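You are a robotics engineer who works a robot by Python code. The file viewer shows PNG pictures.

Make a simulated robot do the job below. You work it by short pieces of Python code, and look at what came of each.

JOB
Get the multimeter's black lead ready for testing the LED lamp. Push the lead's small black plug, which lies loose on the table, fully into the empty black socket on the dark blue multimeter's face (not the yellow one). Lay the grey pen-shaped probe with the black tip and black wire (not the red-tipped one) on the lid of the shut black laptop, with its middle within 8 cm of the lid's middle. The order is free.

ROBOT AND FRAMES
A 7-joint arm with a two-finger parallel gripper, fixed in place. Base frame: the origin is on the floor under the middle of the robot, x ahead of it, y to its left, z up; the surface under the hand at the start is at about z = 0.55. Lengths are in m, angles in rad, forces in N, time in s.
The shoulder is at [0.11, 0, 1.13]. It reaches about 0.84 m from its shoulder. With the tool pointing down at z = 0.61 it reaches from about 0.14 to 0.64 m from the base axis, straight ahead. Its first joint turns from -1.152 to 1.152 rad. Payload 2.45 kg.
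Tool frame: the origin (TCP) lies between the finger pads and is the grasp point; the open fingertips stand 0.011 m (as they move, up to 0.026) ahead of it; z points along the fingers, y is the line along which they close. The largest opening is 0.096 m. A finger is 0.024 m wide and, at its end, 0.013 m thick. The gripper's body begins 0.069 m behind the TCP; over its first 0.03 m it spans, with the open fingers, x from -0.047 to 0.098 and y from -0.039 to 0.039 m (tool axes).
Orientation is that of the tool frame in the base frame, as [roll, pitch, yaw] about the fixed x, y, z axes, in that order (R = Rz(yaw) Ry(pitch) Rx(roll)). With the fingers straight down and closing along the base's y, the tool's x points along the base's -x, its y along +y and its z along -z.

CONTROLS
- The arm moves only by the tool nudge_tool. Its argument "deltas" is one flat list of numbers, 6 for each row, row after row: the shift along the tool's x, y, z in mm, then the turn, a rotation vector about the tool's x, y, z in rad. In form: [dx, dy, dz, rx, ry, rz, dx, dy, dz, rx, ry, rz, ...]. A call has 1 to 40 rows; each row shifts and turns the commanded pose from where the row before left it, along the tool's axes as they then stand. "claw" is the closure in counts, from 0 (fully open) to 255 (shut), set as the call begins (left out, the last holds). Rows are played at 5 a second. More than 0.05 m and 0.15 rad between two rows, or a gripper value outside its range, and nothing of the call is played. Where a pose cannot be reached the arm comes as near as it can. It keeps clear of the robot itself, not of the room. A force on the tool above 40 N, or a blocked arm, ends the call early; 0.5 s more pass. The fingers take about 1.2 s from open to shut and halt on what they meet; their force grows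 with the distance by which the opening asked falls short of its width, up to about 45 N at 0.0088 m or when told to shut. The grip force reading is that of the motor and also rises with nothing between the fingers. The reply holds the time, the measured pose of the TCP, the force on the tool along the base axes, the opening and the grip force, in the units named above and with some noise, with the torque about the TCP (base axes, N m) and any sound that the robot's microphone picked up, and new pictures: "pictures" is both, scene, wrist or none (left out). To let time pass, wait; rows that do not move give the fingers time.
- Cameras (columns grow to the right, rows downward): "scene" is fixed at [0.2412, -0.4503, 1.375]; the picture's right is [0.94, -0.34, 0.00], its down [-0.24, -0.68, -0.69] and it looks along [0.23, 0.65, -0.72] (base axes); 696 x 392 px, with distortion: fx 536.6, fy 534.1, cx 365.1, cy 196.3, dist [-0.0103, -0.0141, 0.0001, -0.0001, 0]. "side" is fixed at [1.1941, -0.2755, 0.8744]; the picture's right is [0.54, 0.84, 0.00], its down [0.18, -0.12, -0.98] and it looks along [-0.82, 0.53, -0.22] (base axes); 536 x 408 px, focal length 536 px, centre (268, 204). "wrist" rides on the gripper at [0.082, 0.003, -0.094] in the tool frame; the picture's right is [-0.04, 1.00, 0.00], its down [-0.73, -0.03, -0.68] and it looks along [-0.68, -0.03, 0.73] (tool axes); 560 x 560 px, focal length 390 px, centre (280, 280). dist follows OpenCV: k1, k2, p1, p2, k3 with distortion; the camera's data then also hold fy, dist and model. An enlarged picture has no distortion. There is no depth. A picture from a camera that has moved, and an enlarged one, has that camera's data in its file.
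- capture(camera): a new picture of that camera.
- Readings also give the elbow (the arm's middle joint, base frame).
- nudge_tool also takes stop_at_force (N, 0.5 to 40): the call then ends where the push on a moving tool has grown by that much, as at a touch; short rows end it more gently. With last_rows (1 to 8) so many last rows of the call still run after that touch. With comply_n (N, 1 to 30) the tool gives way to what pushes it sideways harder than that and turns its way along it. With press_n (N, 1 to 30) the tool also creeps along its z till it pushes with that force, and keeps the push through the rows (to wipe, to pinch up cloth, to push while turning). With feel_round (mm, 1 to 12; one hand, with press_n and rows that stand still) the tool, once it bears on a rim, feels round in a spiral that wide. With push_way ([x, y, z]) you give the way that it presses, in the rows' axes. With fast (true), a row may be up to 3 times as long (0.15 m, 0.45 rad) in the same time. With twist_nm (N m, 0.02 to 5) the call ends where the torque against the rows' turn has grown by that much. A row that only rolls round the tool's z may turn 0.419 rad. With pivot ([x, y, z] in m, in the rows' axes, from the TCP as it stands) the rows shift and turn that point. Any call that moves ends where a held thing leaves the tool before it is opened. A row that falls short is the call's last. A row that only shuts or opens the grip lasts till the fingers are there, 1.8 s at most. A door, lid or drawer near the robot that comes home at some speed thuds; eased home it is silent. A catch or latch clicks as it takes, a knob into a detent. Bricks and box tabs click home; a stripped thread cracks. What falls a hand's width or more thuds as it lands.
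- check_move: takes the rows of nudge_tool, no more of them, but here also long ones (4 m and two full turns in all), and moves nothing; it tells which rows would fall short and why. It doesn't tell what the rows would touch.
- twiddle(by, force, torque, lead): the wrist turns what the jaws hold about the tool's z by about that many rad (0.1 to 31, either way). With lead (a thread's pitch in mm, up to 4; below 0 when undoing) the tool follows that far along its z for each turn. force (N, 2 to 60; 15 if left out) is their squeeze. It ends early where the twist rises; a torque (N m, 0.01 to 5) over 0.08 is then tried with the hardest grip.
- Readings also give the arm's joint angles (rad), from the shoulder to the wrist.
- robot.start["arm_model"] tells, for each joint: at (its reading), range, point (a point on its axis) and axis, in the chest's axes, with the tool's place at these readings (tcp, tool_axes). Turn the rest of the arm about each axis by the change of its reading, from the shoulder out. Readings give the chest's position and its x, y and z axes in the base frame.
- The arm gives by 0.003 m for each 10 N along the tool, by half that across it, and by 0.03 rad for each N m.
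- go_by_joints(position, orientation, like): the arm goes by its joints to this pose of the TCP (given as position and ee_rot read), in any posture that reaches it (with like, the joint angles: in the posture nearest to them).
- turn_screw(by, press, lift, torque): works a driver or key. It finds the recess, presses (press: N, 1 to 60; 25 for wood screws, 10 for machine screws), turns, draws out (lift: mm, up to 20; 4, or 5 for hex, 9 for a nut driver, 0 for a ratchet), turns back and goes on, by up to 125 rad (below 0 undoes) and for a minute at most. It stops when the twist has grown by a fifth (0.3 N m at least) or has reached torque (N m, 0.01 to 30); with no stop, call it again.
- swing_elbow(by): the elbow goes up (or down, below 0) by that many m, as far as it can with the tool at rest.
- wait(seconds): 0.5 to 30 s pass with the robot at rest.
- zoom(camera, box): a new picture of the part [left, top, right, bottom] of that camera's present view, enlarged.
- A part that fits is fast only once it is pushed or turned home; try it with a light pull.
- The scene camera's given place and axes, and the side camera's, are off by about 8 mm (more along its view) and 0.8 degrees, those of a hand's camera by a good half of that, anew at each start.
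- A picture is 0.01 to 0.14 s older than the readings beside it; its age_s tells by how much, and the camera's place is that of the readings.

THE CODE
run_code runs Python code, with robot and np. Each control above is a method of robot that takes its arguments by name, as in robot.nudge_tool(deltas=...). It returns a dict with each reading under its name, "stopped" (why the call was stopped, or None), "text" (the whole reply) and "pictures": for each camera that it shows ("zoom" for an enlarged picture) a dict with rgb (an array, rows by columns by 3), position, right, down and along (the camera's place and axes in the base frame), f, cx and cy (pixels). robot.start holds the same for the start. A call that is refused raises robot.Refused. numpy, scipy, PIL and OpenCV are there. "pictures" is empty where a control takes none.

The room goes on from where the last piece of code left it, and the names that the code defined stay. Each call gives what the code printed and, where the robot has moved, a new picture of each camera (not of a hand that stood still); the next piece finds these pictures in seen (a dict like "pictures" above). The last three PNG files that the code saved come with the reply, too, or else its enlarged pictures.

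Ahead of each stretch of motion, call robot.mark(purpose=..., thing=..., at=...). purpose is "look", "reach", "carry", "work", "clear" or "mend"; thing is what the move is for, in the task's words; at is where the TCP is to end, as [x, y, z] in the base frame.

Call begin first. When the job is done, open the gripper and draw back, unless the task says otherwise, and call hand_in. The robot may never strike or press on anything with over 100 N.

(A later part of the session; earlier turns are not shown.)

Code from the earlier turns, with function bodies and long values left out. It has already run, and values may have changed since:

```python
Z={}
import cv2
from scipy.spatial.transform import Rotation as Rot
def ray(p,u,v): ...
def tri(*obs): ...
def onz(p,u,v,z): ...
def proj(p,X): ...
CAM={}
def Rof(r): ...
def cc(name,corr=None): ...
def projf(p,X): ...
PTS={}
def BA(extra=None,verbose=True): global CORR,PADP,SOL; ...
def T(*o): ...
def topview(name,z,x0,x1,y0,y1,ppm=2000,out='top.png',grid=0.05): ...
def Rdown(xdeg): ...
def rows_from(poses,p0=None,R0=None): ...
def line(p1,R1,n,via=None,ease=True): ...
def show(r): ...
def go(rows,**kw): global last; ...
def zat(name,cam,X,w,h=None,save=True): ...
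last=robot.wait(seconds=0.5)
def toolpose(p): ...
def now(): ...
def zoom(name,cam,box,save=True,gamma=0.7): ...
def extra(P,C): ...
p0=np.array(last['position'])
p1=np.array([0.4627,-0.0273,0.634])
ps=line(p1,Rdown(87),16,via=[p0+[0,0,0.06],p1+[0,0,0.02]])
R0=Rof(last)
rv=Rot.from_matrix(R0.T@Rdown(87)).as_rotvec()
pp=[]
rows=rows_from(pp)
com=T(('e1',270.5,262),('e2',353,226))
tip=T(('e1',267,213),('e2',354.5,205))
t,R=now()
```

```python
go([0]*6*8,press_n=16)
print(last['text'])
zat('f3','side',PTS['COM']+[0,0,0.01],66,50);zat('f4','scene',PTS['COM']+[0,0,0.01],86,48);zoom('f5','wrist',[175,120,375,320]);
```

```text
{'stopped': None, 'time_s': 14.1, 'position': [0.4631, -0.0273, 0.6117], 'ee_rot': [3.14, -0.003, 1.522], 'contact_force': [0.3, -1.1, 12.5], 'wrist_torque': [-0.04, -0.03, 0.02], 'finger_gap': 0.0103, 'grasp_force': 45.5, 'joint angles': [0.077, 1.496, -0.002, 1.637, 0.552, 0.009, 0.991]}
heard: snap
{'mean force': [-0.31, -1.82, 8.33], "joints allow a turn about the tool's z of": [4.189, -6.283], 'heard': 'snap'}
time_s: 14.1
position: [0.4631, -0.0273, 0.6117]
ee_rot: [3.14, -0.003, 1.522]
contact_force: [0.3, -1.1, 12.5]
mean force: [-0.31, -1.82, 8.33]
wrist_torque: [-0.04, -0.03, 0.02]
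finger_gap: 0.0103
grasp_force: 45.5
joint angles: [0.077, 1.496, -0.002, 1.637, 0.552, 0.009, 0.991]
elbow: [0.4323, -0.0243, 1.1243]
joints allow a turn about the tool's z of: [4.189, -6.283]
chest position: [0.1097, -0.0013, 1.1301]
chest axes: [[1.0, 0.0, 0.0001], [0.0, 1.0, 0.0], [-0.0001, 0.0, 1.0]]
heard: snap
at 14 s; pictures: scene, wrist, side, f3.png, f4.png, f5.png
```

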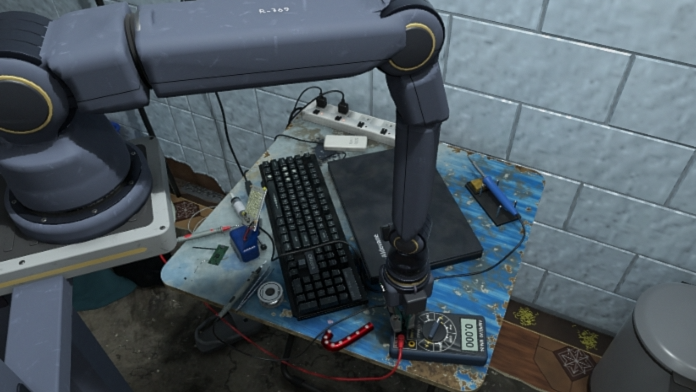

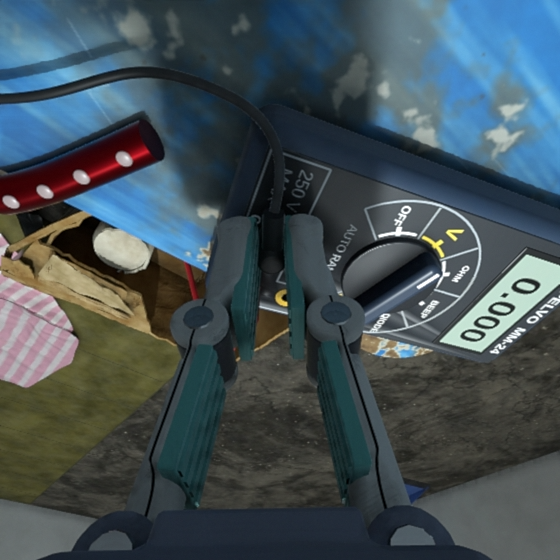

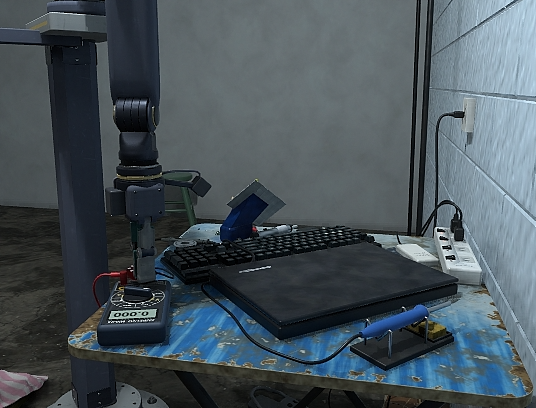

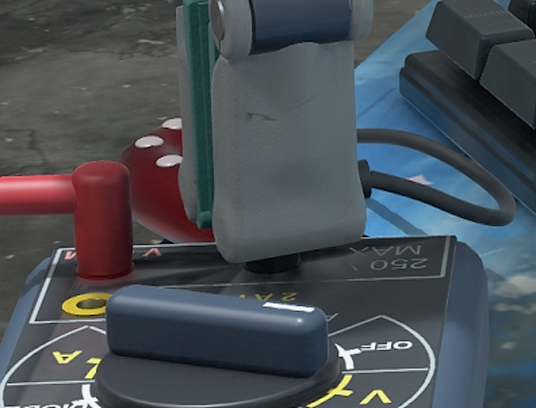

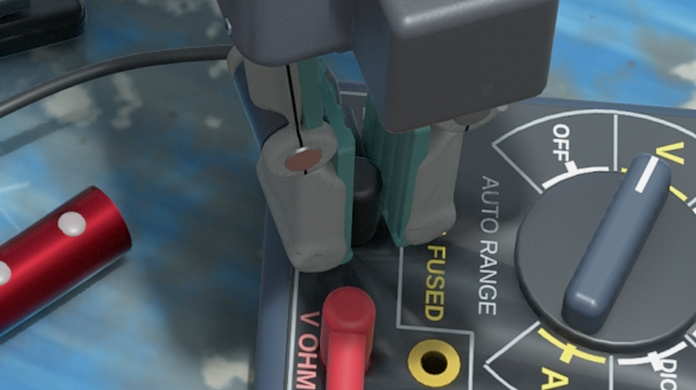

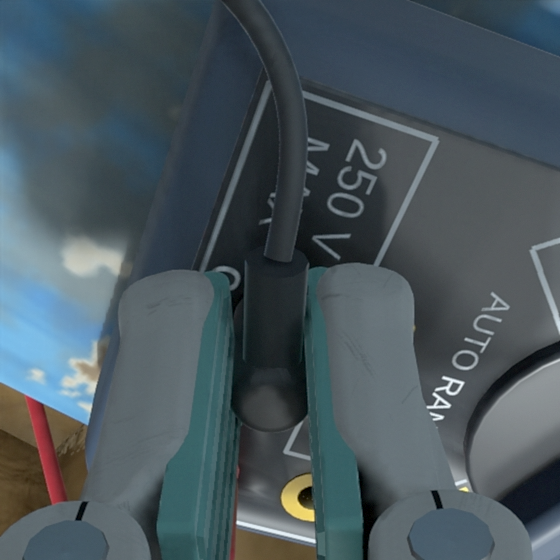

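```python
robot.mark(purpose='work',thing='light pull to check the black plug',at=[0.4631,-0.0273,0.613])
go([0,0,-2,0,0,0, 0,0,-1.6,0,0,0, 0,0,-1.0,0,0,0]+[0]*6*3)
zat('f6','side',PTS['COM']+[0,0,0.01],66,50);zoom('f7','wrist',[175,120,375,320]);
```

```text
{'stopped': None, 'time_s': 15.5, 'position': [0.463, -0.027, 0.6119], 'ee_rot': [3.136, -0.004, 1.523], 'contact_force': [2.1, -0.8, 0.3], 'wrist_torque': [-0.05, -0.09, 0.02], 'finger_gap': 0.0103, 'grasp_force': 45.0, 'joint angles': [0.082, 1.494, 0.003, 1.641, 0.552, 0.002, 0.988]}
chest axes: [[1.0, 0.0, 0.0], [0.0, 1.0, 0.0], [0.0, 0.0, 1.0]]
{'mean force': [1.84, -1.6, 0.15], "joints allow a turn about the tool's z of": [4.189, -6.283]}
at 16 s; pictures: scene, wrist, side, f6.png, f7.png
```

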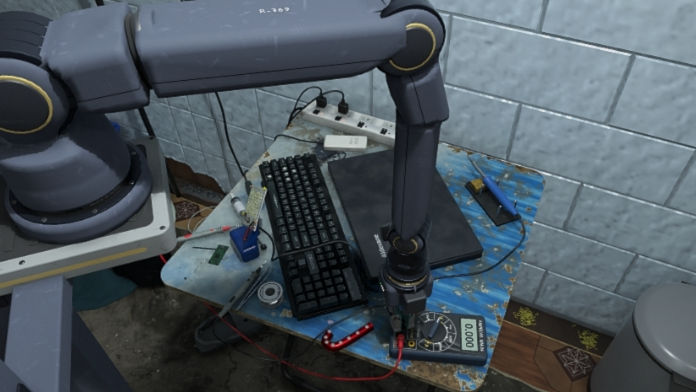

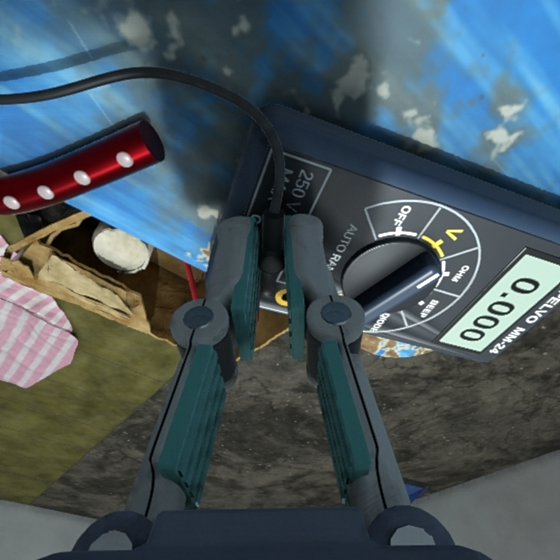

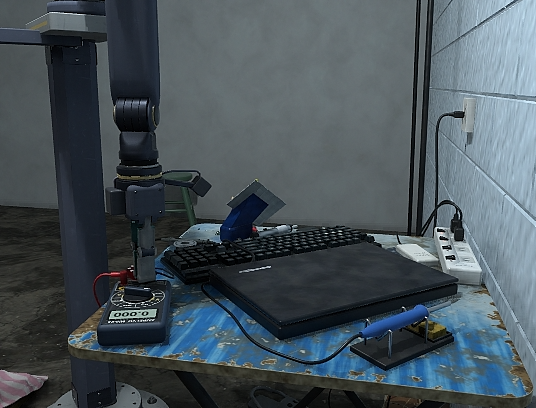

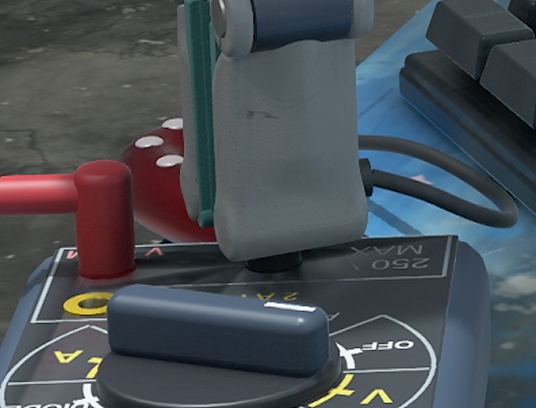

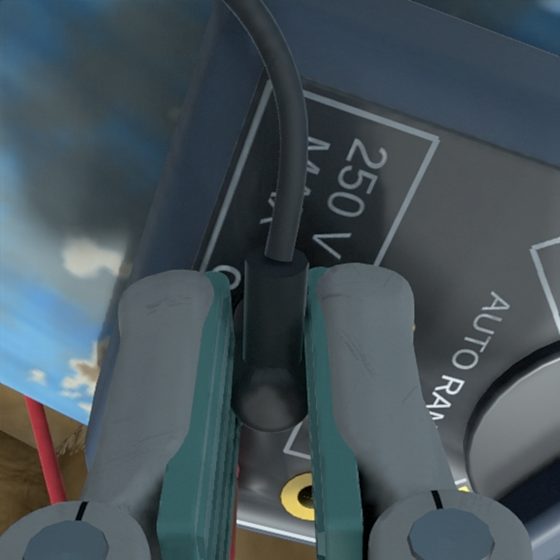

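```python
go([0,0,-1.1,0,0,0]+[0]*6*3)
zat('f8','side',PTS['COM']+[0,0,0.01],66,50);zoom('f9','wrist',[175,120,375,320]);
def shift(a,b,box):
    l,t,r,bo=box;A=cv2.cvtColor(Z[a]['rgb'],cv2.COLOR_RGB2GRAY)[t:bo,l:r].astype('f4');B=cv2.cvtColor(Z[b]['rgb'],cv2.COLOR_RGB2GRAY)[t:bo,l:r].astype('f4')
    return np.round(cv2.phaseCorrelate(A,B,cv2.createHanningWindow(A.shape[::-1],cv2.CV_32F))[0],2)
print('meter in wrist view',shift('f5','f9',(320,100,480,260)),'meter in side view',shift('f3','f8',(20,150,160,330)))
zoom('h1','scene',[205,255,285,315]);
```

```text
{'stopped': None, 'time_s': 16.4, 'position': [0.463, -0.0282, 0.6128], 'ee_rot': [3.141, -0.006, 1.521], 'contact_force': [-0.3, -0.7, -1.6], 'wrist_torque': [-0.01, 0.03, 0.02], 'finger_gap': 0.0103, 'grasp_force': 45.2, 'joint angles': [0.08, 1.491, 0.0, 1.642, 0.552, 0.01, 0.99]}
chest axes: [[1.0, 0.0, 0.0], [0.0, 1.0, 0.0], [0.0, 0.0, 1.0]]
{'mean force': [0.02, 0.08, -2.1], "joints allow a turn about the tool's z of": [4.189, -6.283]}
meter in wrist view [ 1.03 -0.91] meter in side view [ 2.02 -8.1 ]
at 16 s; pictures: scene, wrist, side, f8.png, f9.png, h1.png
```

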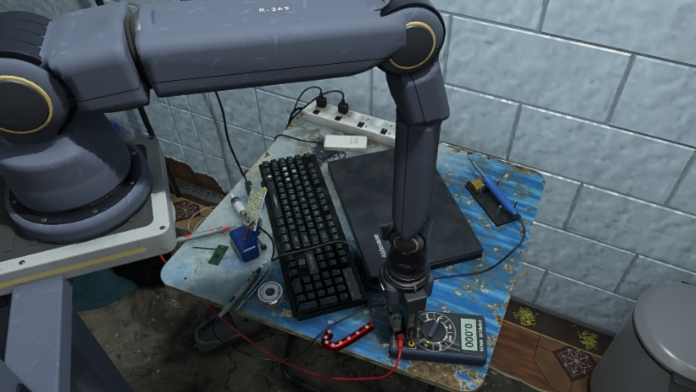

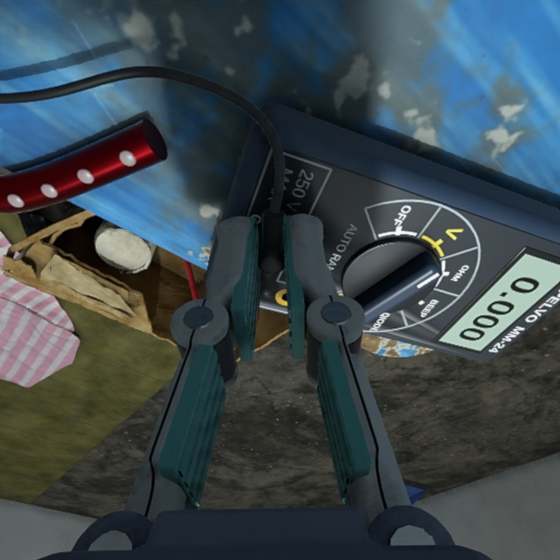

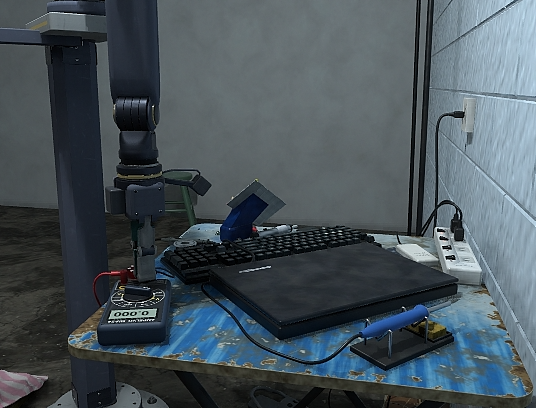

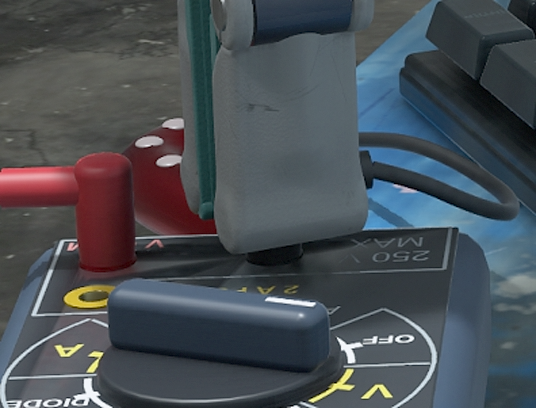

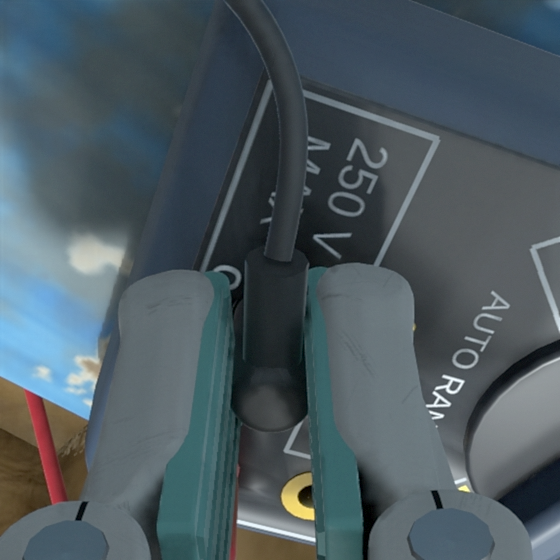

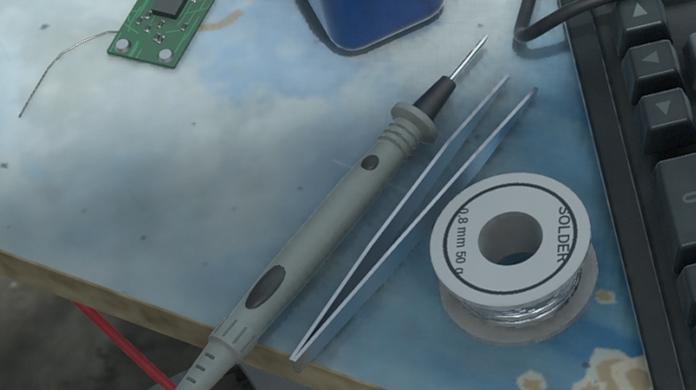

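```python
zoom('h2','side',[150,225,230,270]);
zoom('h3','side',[205,170,305,250]);
zoom('h4','scene',[215,175,305,270]);
topview('h1',0.553,0.16,0.32,0.09,0.23,5000,'top.png',0.02)
```

```text
at 16 s; pictures: h3.png, h4.png, top.png
```

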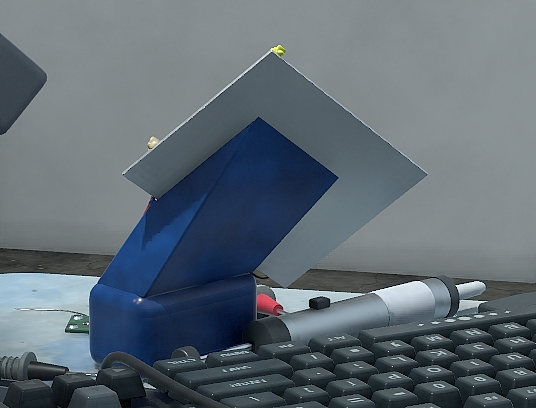

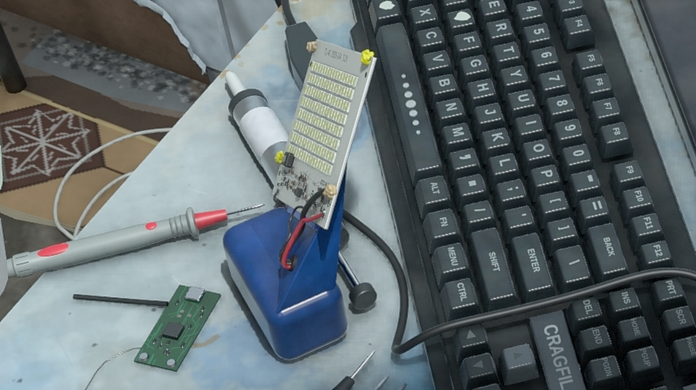

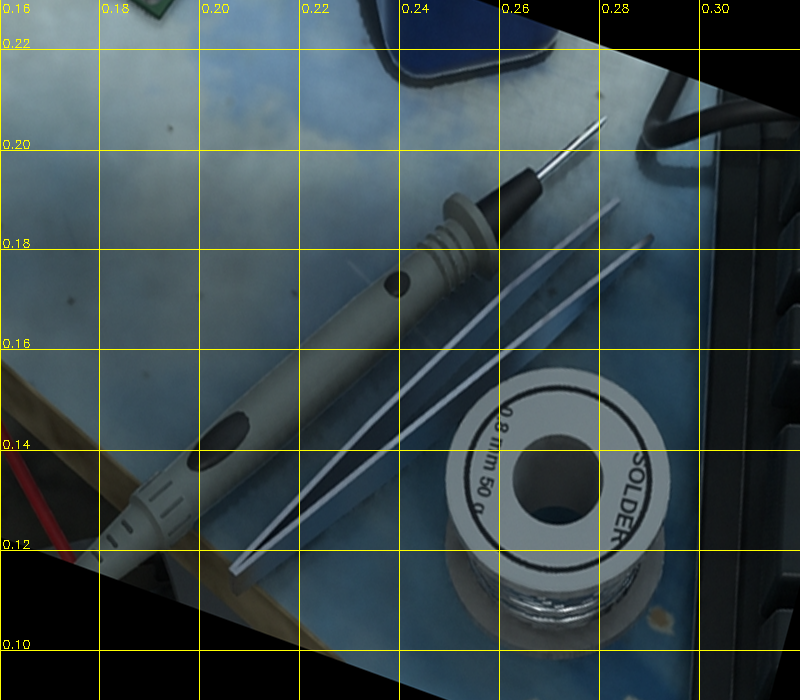

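View /workdir/runs/start0/h2.png

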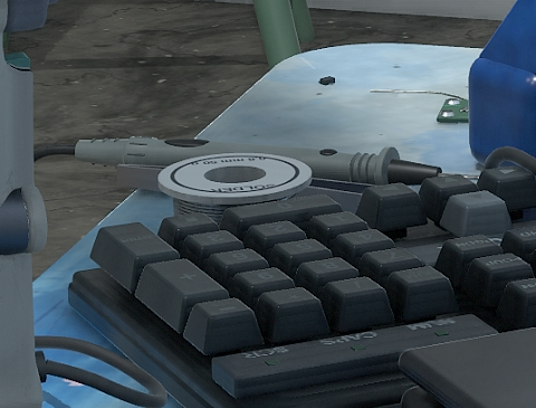

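```python
print('panel top',T(('h3',270,50),('h4',375,57)))
print('panel near',T(('h3',123,175),('h4',327,229)))
print('panel far',T(('h3',428,175),('h4',315,41)))
print('panel low',T(('h3',285,288),('h4',275,199)))
print('base top corner',T(('h3',140,297),('h4',338,297)))
zoom('h5','scene',[0,110,260,300]);zoom('h6','side',[0,0,200,150]);
for ang in(222,42):
    rows=rows_from([(np.array([0.463,-0.028,0.68]),Rdown(87)),(np.array([0.222,0.153,0.66]),Rdown(ang)),(np.array([0.222,0.153,0.58]),Rdown(ang))])
    c=robot.check_move(deltas=rows);print(ang,c['text'])
```

```text
panel top (array([0.3114, 0.258 , 0.688 ]), [0.0002, 0.0002])
panel near (array([0.2728, 0.2137, 0.6362]), [0.0003, 0.0003])
panel far (array([0.2924, 0.345 , 0.6248]), [0.0007, 0.0007])
panel low (array([0.2552, 0.298 , 0.5742]), [0.0015, 0.0015])
base top corner (array([0.2712, 0.22  , 0.5843]), [0.0021, 0.0021])
222 every row is in reach
42 every row is in reach
at 16 s; pictures: scene, wrist, side, h5.png, h6.png
```

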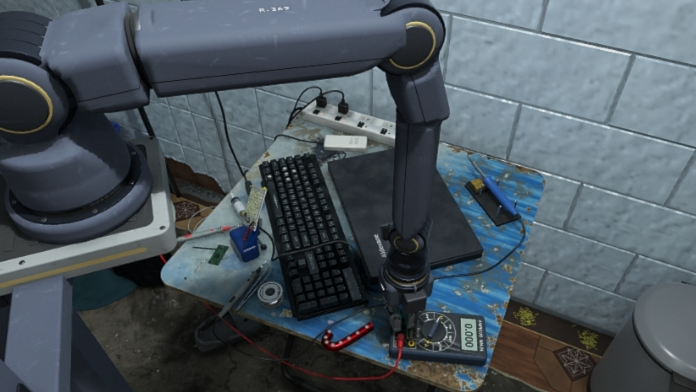

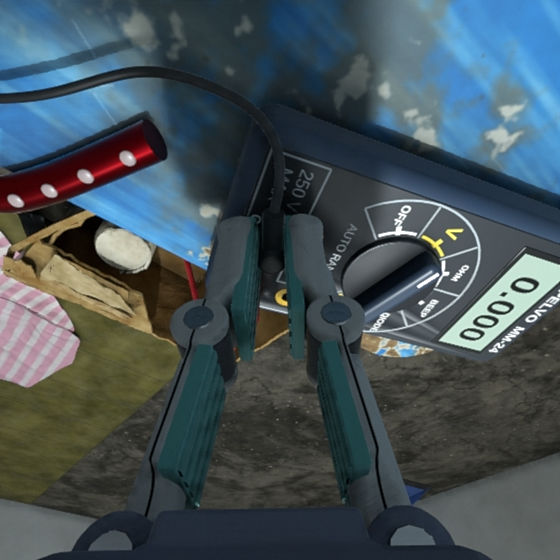

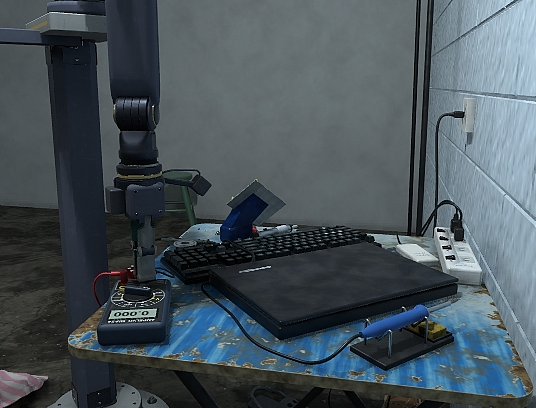

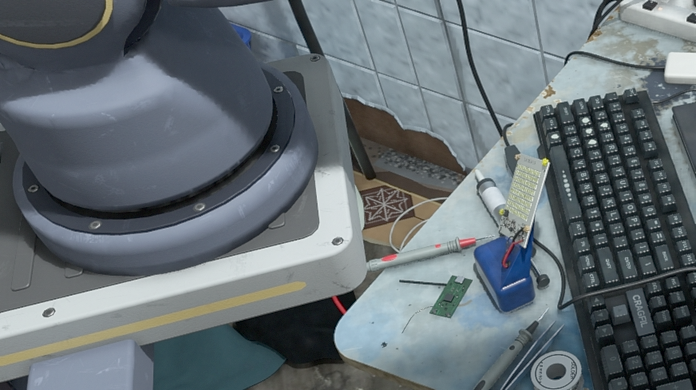

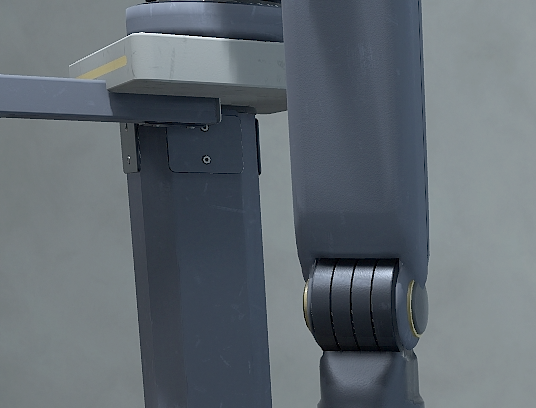

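```python
zoom('i1','scene',[200,300,380,392]);
zoom('i2','scene',[260,345,320,380]);
zoom('i3','side',[100,130,240,240]);
# wire length, taken as hanging in the vertical plane between its two supports
A=np.array([0.165,0.100,0]);B=np.array([0.305,0.010,0]);nn=np.cross(B-A,[0,0,1]);nn/=np.linalg.norm(nn)
W=[onz(cc('q3'),88,137,0.553)]
for u,v in[(72,165),(82,200),(120,238),(170,263),(230,278),(290,277),(325,255),(345,222)]:
    o,d=ray(cc('q3'),u,v);W.append(o+d*((A-o)@nn)/(d@nn))
for u,v,z in[(375,187,.548),(420,160,.549),(480,131,.549),(540,98,.552),(580,69,.572),(602,71,.574)]:W.append(onz(cc('q3'),u,v,z))
W=np.array(W);print(W.round(3),np.linalg.norm(np.diff(W,axis=0),axis=1).sum())
Z['S']=robot.start['pictures']['side'];CAM['S']='side'
for u,v in[(57,200),(104,200),(62,260),(107,260)]:
    o,d=ray(cc('S'),u,v);print([(o+d*(x-o[0])/d[0]).round(3) for x in(0.06,0.11,0.16)])
for s in(-0.006,0.02):
  g=np.array([0.19,0.124,0])+s*np.array([.743,.669,0])
  for ang in(222,42):
    rows=rows_from([(np.array([0.463,-0.028,0.68]),Rdown(87)),(g+[0,0,.66],Rdown(ang)),(g+[0,0,.578],Rdown(ang)),(g+[0,0,.7],Rdown(ang)),(g+[0.03,0,.8],Rdown(ang)),(g+[0.1,0,.87],Rdown(ang)),(np.array([.53,.21,.8]),Rdown(ang)),(np.array([.53,.21,.6]),Rdown(ang))])
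    c=robot.check_move(deltas=rows);print(s,ang,c['text'])
```

```text
[[0.175 0.113 0.553]
 [0.163 0.101 0.547]
 [0.161 0.103 0.506]
 [0.174 0.094 0.467]
 [0.199 0.078 0.447]
 [0.231 0.057 0.445]
 [0.266 0.035 0.464]
 [0.288 0.021 0.503]
 [0.301 0.012 0.548]
 [0.323 0.028 0.548]
 [0.352 0.035 0.549]
 [0.39  0.041 0.549]
 [0.43  0.048 0.552]
 [0.455 0.047 0.572]
 [0.466 0.04  0.574]] 0.4957186106571418
[array([ 0.06 , -0.066,  0.637]), array([ 0.11 , -0.075,  0.647]), array([ 0.16 , -0.085,  0.657])]
[array([0.06 , 0.03 , 0.627]), array([0.11 , 0.016, 0.637]), array([0.16 , 0.002, 0.648])]
[array([ 0.06 , -0.065,  0.508]), array([ 0.11 , -0.075,  0.524]), array([ 0.16 , -0.084,  0.539])]
[array([0.06 , 0.028, 0.492]), array([0.11 , 0.015, 0.508]), array([0.16 , 0.001, 0.525])]
-0.006 222 would fall short: row 5, 6, 7 (row 5: joint 4 at its end (1 is at the shoulder); short by 0.068 m and 0.0 rad; another posture of the arm reaches the last pose)
-0.006 42 would fall short: row 5, 6, 7 (row 5: joint 4 at its end (1 is at the shoulder); short by 0.07 m and 0.0 rad; another posture of the arm reaches the last pose)
0.02 222 would fall short: row 5, 6 (row 5: joint 4 at its end (1 is at the shoulder); short by 0.035 m and 0.0 rad; another posture of the arm reaches the last pose)
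0.02 42 would fall short: row 5, 6 (row 5: joint 4 at its end (1 is at the shoulder); short by 0.034 m and 0.0 rad; another posture of the arm reaches the last pose)
at 16 s; pictures: scene, wrist, side, i1.png, i2.png, i3.png
```

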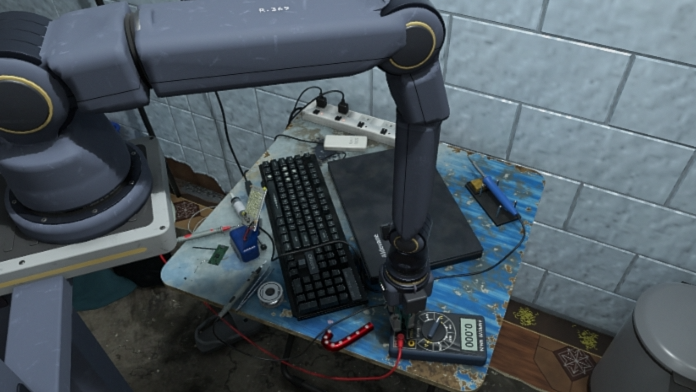

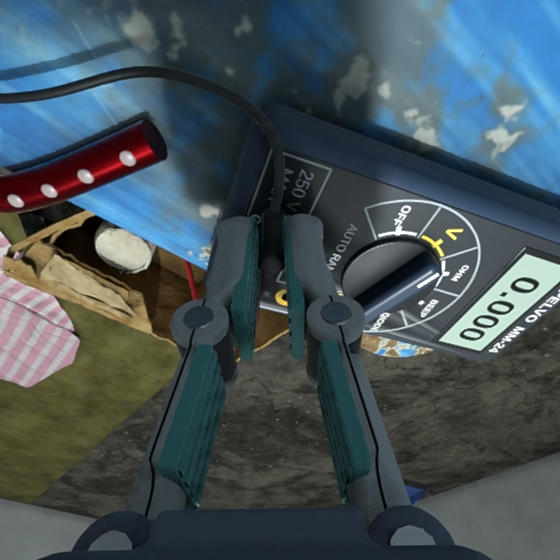

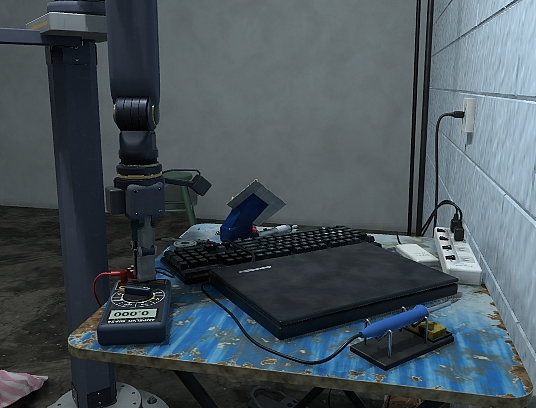

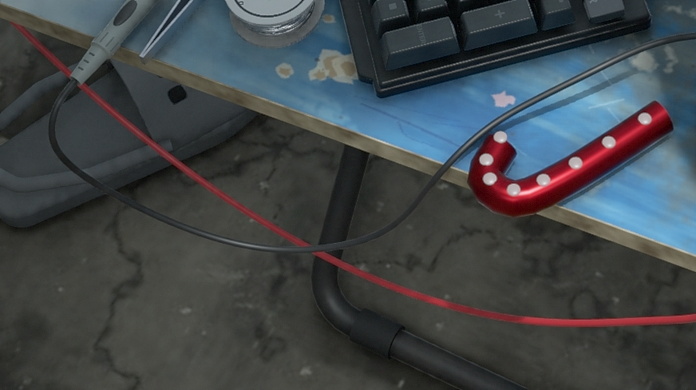

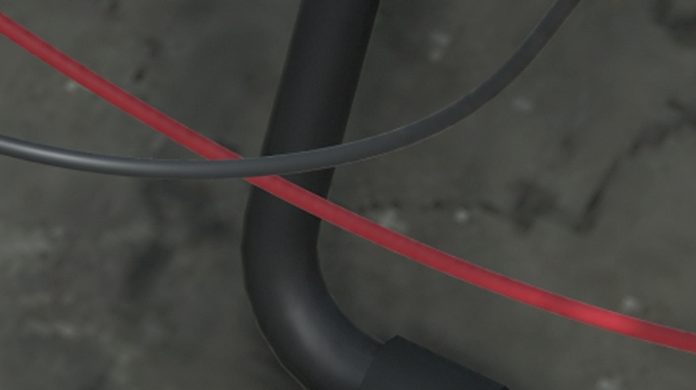

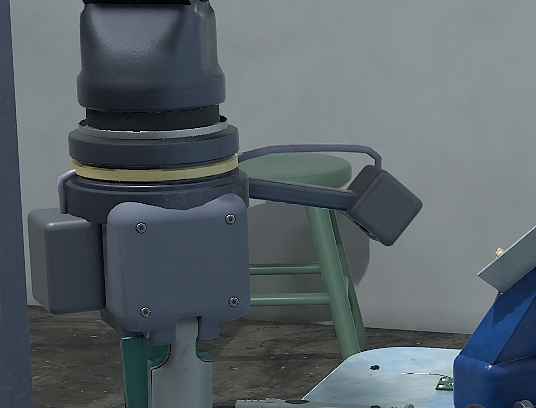

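```python
robot.mark(purpose='clear',thing='small black plug',at=[0.463,-0.028,0.65])
go([0,0,1.1,0,0,0]+[0]*6*2,claw=194)
assert last['finger_gap']>0.018
p0=np.array(last['position']);g=np.array([0.1875,0.1205,0.612])
ps=line(g,Rdown(42),18,via=[p0+[0,0,0.09],p0+[0,0,0.12],g+[0,0,0.10]]);R0=Rof(last);rv=Rot.from_matrix(R0.T@Rdown(42)).as_rotvec()
pp=[]
for i,(q,_) in enumerate(ps):
    s=np.clip((i+1-3)/14,0,1);s=s*s*(3-2*s);pp.append((q,R0@Rot.from_rotvec(rv*s).as_matrix()))
rows=rows_from(pp);print(np.array([q for q,_ in pp]).round(3));mx=np.linalg.norm(np.array(rows).reshape(-1,6)[:,:3],axis=1).max();print(mx)
c=robot.check_move(deltas=rows)['text'];print(c)
assert 'every row' in c and mx<50
robot.mark(purpose='reach',thing='grey probe with the black tip',at=[0.1875,0.1205,0.577])
go(rows)
zoom('j1','wrist',[150,40,390,280]);zat('j2','side',[0.2,0.13,0.565],66,50);zat('j3','side',PTS['COM']+[0,0,0.01],66,50);
```

```text
{'stopped': None, 'time_s': 17.3, 'position': [0.4632, -0.0282, 0.6123], 'ee_rot': [3.141, -0.006, 1.521], 'contact_force': [0.7, 0.9, -0.6], 'wrist_torque': [-0.01, -0.02, 0.01], 'finger_gap': 0.0226, 'grasp_force': 0.1, 'joint angles': [0.08, 1.492, 0.0, 1.641, 0.552, 0.01, 0.988]}
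chest axes: [[1.0, 0.0, 0.0], [0.0, 1.0, 0.0], [0.0, 0.0, 1.0]]
{'mean force': [0.06, 0.09, -0.8], "joints allow a turn about the tool's z of": [4.189, -6.283]}
[[ 0.463 -0.028  0.615]
 [ 0.463 -0.028  0.624]
 [ 0.463 -0.028  0.637]
 [ 0.461 -0.027  0.652]
 [ 0.457 -0.025  0.668]
 [ 0.448 -0.02   0.682]
 [ 0.432 -0.011  0.694]
 [ 0.408  0.001  0.701]
 [ 0.377  0.018  0.705]
 [ 0.34   0.038  0.703]
 [ 0.301  0.059  0.696]
 [ 0.264  0.079  0.685]
 [ 0.233  0.096  0.671]
 [ 0.21   0.109  0.655]
 [ 0.196  0.116  0.639]
 [ 0.189  0.119  0.625]
 [ 0.188  0.12   0.616]
 [ 0.188  0.12   0.612]]
44.870959014533845
every row is in reach
{'stopped': None, 'time_s': 21.2, 'position': [0.1887, 0.1222, 0.6136], 'ee_rot': [3.142, -0.004, 0.733], 'contact_force': [0.1, -1.0, 0.2], 'wrist_torque': [0.04, -0.01, 0.0], 'finger_gap': 0.0231, 'grasp_force': 0.0, 'joint angles': [0.019, 1.911, 0.447, 2.196, 0.485, -1.056, 1.974]}
chest axes: [[1.0, 0.0, 0.0], [0.0, 1.0, 0.0], [0.0, 0.0, 1.0]]
{"joints allow a turn about the tool's z of": [1.222, -6.283]}
at 21 s; pictures: scene, wrist, side, j1.png, j2.png, j3.png
```

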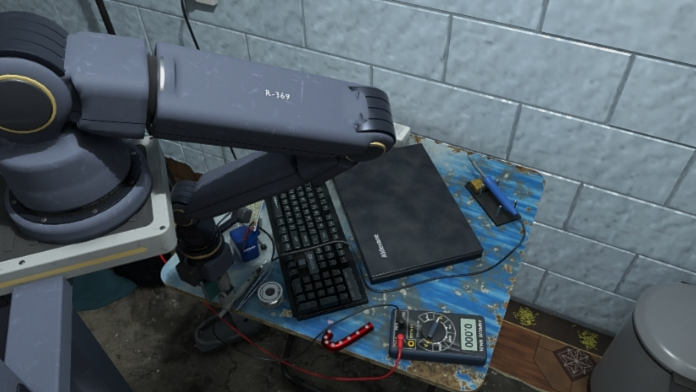

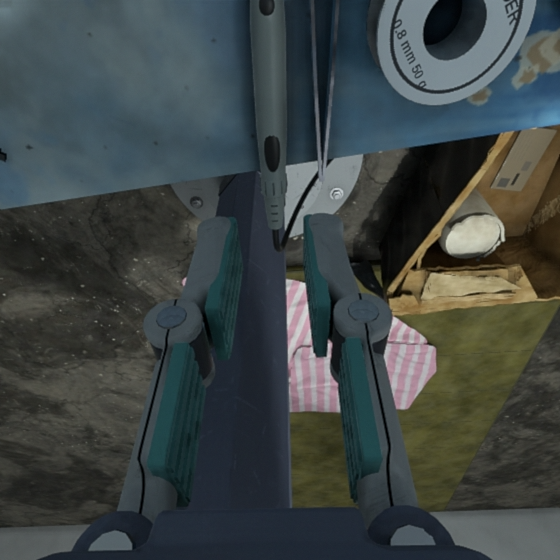

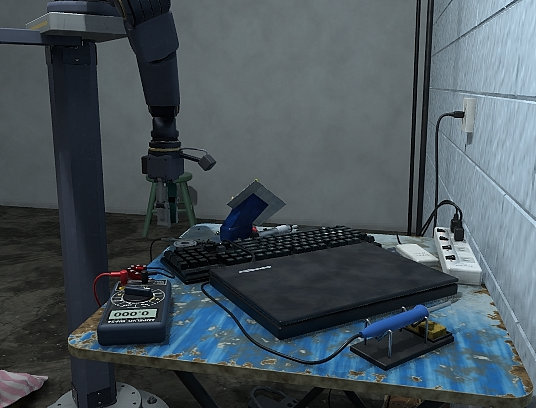

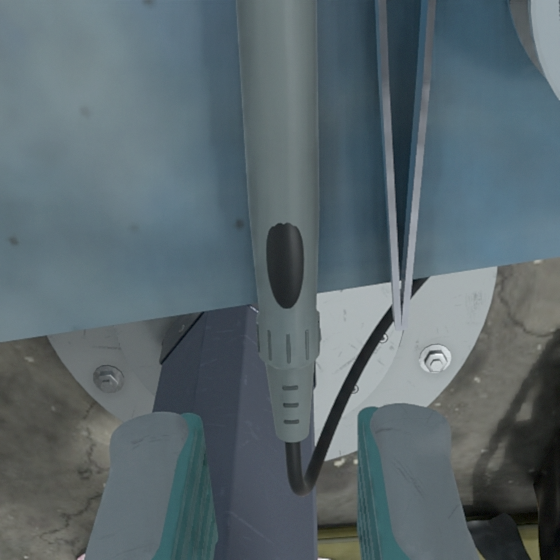

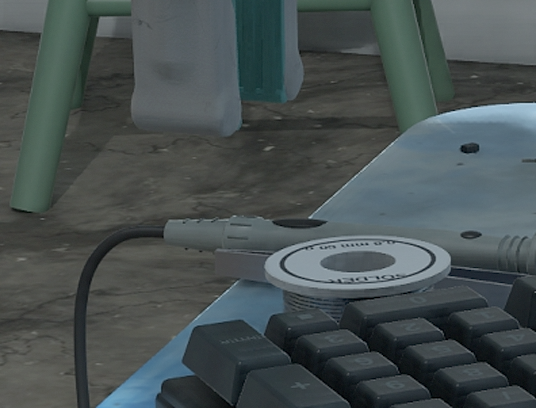

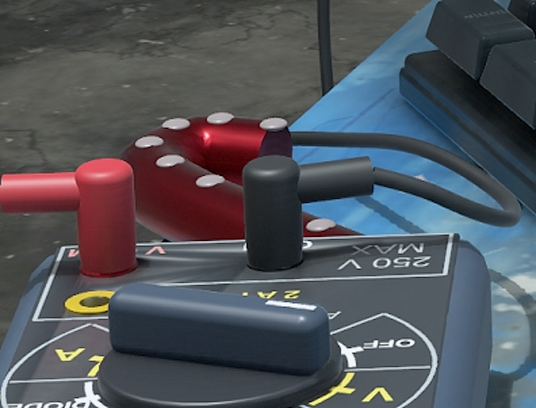

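```python
zoom('j4','wrist',[235,120,355,240]);zoom('j5','wrist',[200,0,400,200]);zat('j6','scene',[0.2,0.13,0.565],86,48);
t,R=now();print(t,R)
def tl(X):return (R.T@(np.array(X)-t)*1000).round(1)
for nm,o in [('rear',[('j1',292,438),('j2',166,232),('q1',199,349)]),('tw top',[('j1',398,329),('j2',215,251),('h1',293,358)]),('dot',[('j2',471,234),('h1',369,162)]),('oval',[('j1',285,265),('j2',300,222),('h1',265,287)])]:
    X,e=T(*o);print(nm,X,e,tl(X))
for z in(.553,.555):
  for nm,u,v in[('rear',292,438),('bodyendL',261,362),('bodyendR',318,358),('ribL',257,315),('ribR',320,312),('midL',247,200),('midR',319,200),('topL',236,5),('topR',318,5),('twend',395,329),('tw',387,200),('tw',378,5)]:print(z,nm,tl(onz(cc('j1'),u,v,z)))
for sx in(1,-1):
  for sy in(1,-1):
    X=t+R@[sx*.0113,sy*.01155,.0252];print(sx,sy,projf(cc('j2'),X).round(1),projf(cc('j1'),X).round(1),projf(cc('j6'),X).round(1))
```

```text
[0.18739983 0.12186306 0.61142445] [[ 0.74173645  0.67068683  0.00249234]
 [ 0.67068819 -0.74173932  0.00036465]
 [ 0.00209323  0.00140112 -0.99999683]]
rear [0.1764 0.1117 0.555 ] [0.0003, 0.0003, 0.0003] [-15.1   0.1  56.4]
tw top [0.207  0.1127 0.5575] [0.0002, 0.0004, 0.0002] [ 8.3 19.9 54. ]
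dot [0.2394 0.1672 0.5615] [0.0002, 0.0002] [68.9  1.2 50.1]
oval [0.2045 0.1361 0.5608] [0.0004, 0.0002, 0.0004] [22.1  0.8 50.7]
0.553 rear [-16.2   0.1  58.4]
0.553 bodyendL [ 0.7 -4.6 58.4]
0.553 bodyendR [ 1.   5.8 58.4]
0.553 ribL [10.  -4.6 58.4]
0.553 ribR [10.1  6.4 58.5]
0.553 midL [30.  -4.7 58.5]
0.553 midR [29.5  7.  58.5]
0.553 topL [57.3 -3.8 58.5]
0.553 topR [56.7  7.7 58.6]
0.553 twend [ 6.2 19.6 58.5]
0.553 tw [29.  17.8 58.5]
0.553 tw [56.3 16.1 58.6]
0.555 rear [-14.8   0.2  56.4]
0.555 bodyendL [ 1.9 -4.5 56.4]
0.555 bodyendR [ 2.2  5.7 56.4]
0.555 ribL [11.  -4.5 56.4]
0.555 ribR [11.1  6.5 56.5]
0.555 midL [30.8 -4.5 56.5]
0.555 midR [30.3  6.9 56.5]
0.555 topL [57.6 -3.7 56.5]
0.555 topR [57.1  7.6 56.6]
0.555 twend [ 7.2 19.4 56.5]
0.555 tw [29.8 17.7 56.5]
0.555 tw [56.7 15.9 56.6]
1 1 [238.1 132.4] [358.4 408.9] [362.2 171.4]
1 -1 [277.6 110.5] [201.8 415.2] [276.9 129. ]
-1 1 [155.8 126.1] [359.1 526.6] [295.7 252. ]
-1 -1 [196.7 104.4] [218.4 531.8] [209.6 208.3]
at 21 s; pictures: j4.png, j5.png, j6.png
```

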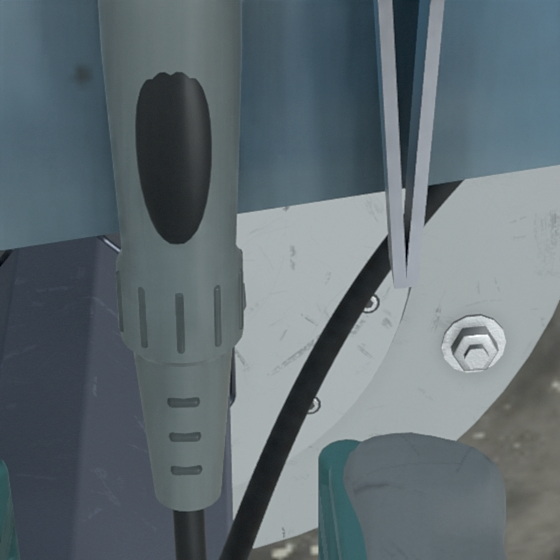

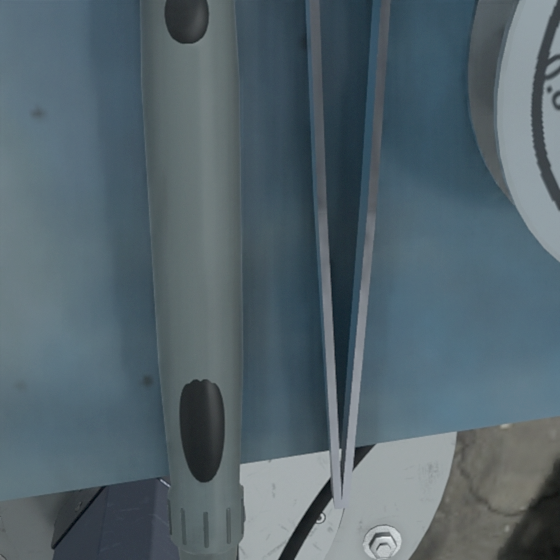

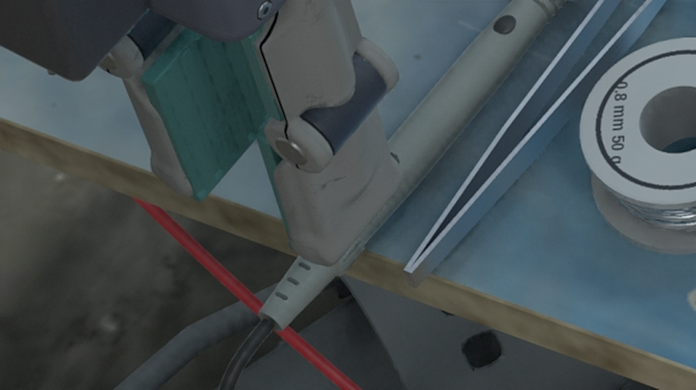

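```python
go([-2,-0.5,6,0,0,0, -3,-1,10,0,0,0, -1.3,-0.5,10,0,0,0, 0,0,8.3,0,0,0],stop_at_force=4)
zoom('k1','wrist',[170,110,370,310]);zat('k2','side',[0.2,0.13,0.565],66,50);zat('k3','scene',[0.2,0.13,0.565],86,48);
t,R=now();print(t)
```

```text
{'stopped': None, 'time_s': 23.0, 'position': [0.1814, 0.1189, 0.5774], 'ee_rot': [3.142, -0.002, 0.733], 'contact_force': [-0.8, 0.7, -1.0], 'wrist_torque': [0.04, -0.01, 0.0], 'finger_gap': 0.0231, 'grasp_force': 0.0, 'joint angles': [-0.042, 1.972, 0.394, 2.079, 0.436, -0.99, 2.035]}
chest axes: [[1.0, 0.0, 0.0], [0.0, 1.0, 0.0], [0.0, 0.0, 1.0]]
{"joints allow a turn about the tool's z of": [1.222, -6.283]}
[0.18288378 0.12108899 0.57537543]
at 23 s; pictures: scene, wrist, side, k1.png, k2.png, k3.png
```

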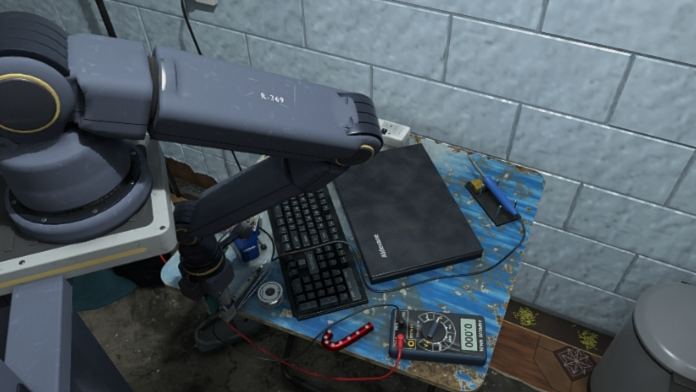

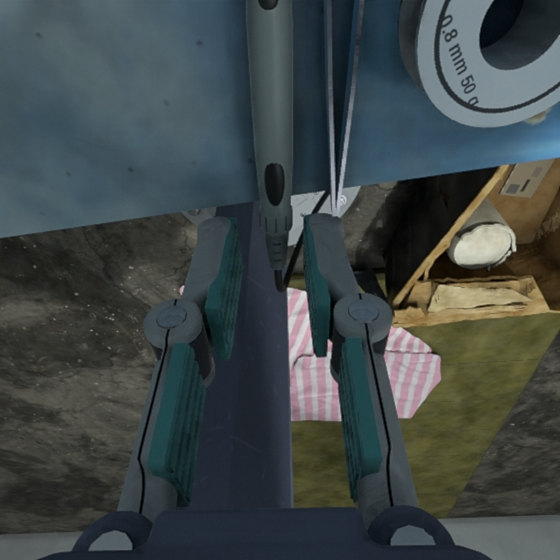

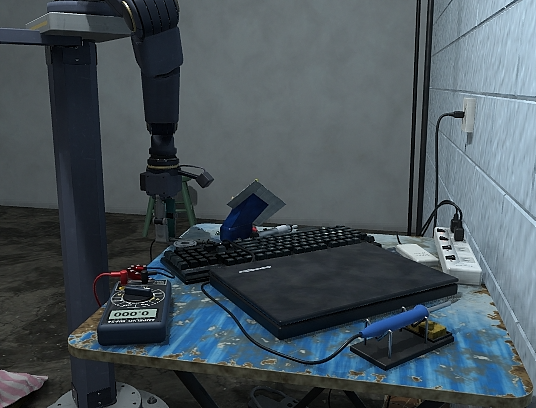

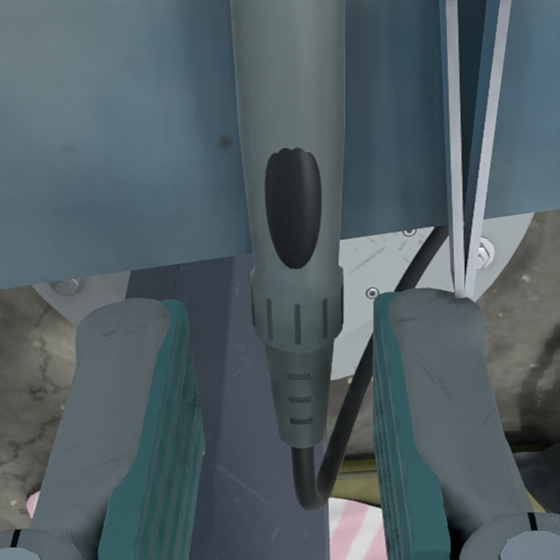

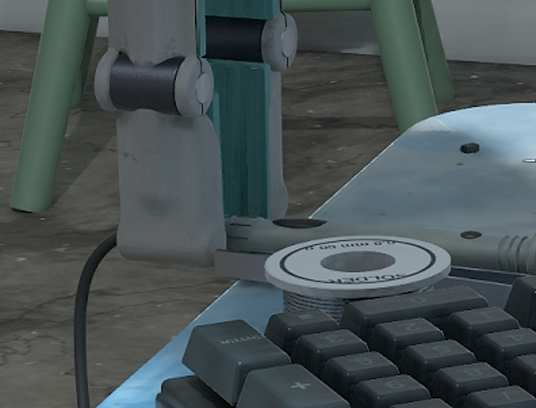

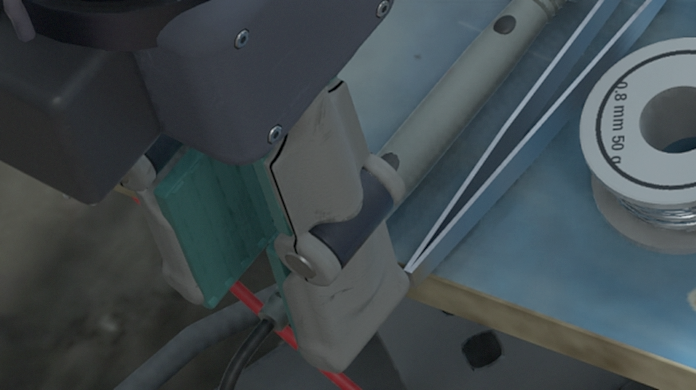

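```python
robot.mark(purpose='reach',thing='grey probe with the black tip',at=[0.188,0.136,0.577])
go([-0.2,-3.5,0,0,0,0, 0.4,-3.5,0,0,0,0, 2.8,-1.2,0,0,0,0, 4.5,-0.4,0,0,0,0, 4.5,0,0,0,0,0, 4.5,0,0,0,0,0],stop_at_force=3)
zoom('k4','wrist',[170,110,370,310]);zat('k5','side',[0.2,0.13,0.565],66,50);zat('k6','scene',[0.2,0.13,0.565],86,48);
t,R=now();print(t)
```

```text
{'stopped': None, 'time_s': 24.6, 'position': [0.1894, 0.1374, 0.5775], 'ee_rot': [3.14, -0.002, 0.733], 'contact_force': [-0.1, -0.6, -0.3], 'wrist_torque': [0.01, 0.01, 0.01], 'finger_gap': 0.0231, 'grasp_force': 0.1, 'joint angles': [-0.14, 1.937, 0.424, 2.049, 0.492, -0.942, 2.08]}
chest axes: [[1.0, 0.0, 0.0], [0.0, 1.0, 0.0], [0.0, 0.0, 1.0]]
{"joints allow a turn about the tool's z of": [1.222, -6.283]}
[0.1896294  0.13726074 0.57705018]
at 25 s; pictures: scene, wrist, side, k4.png, k5.png, k6.png
```

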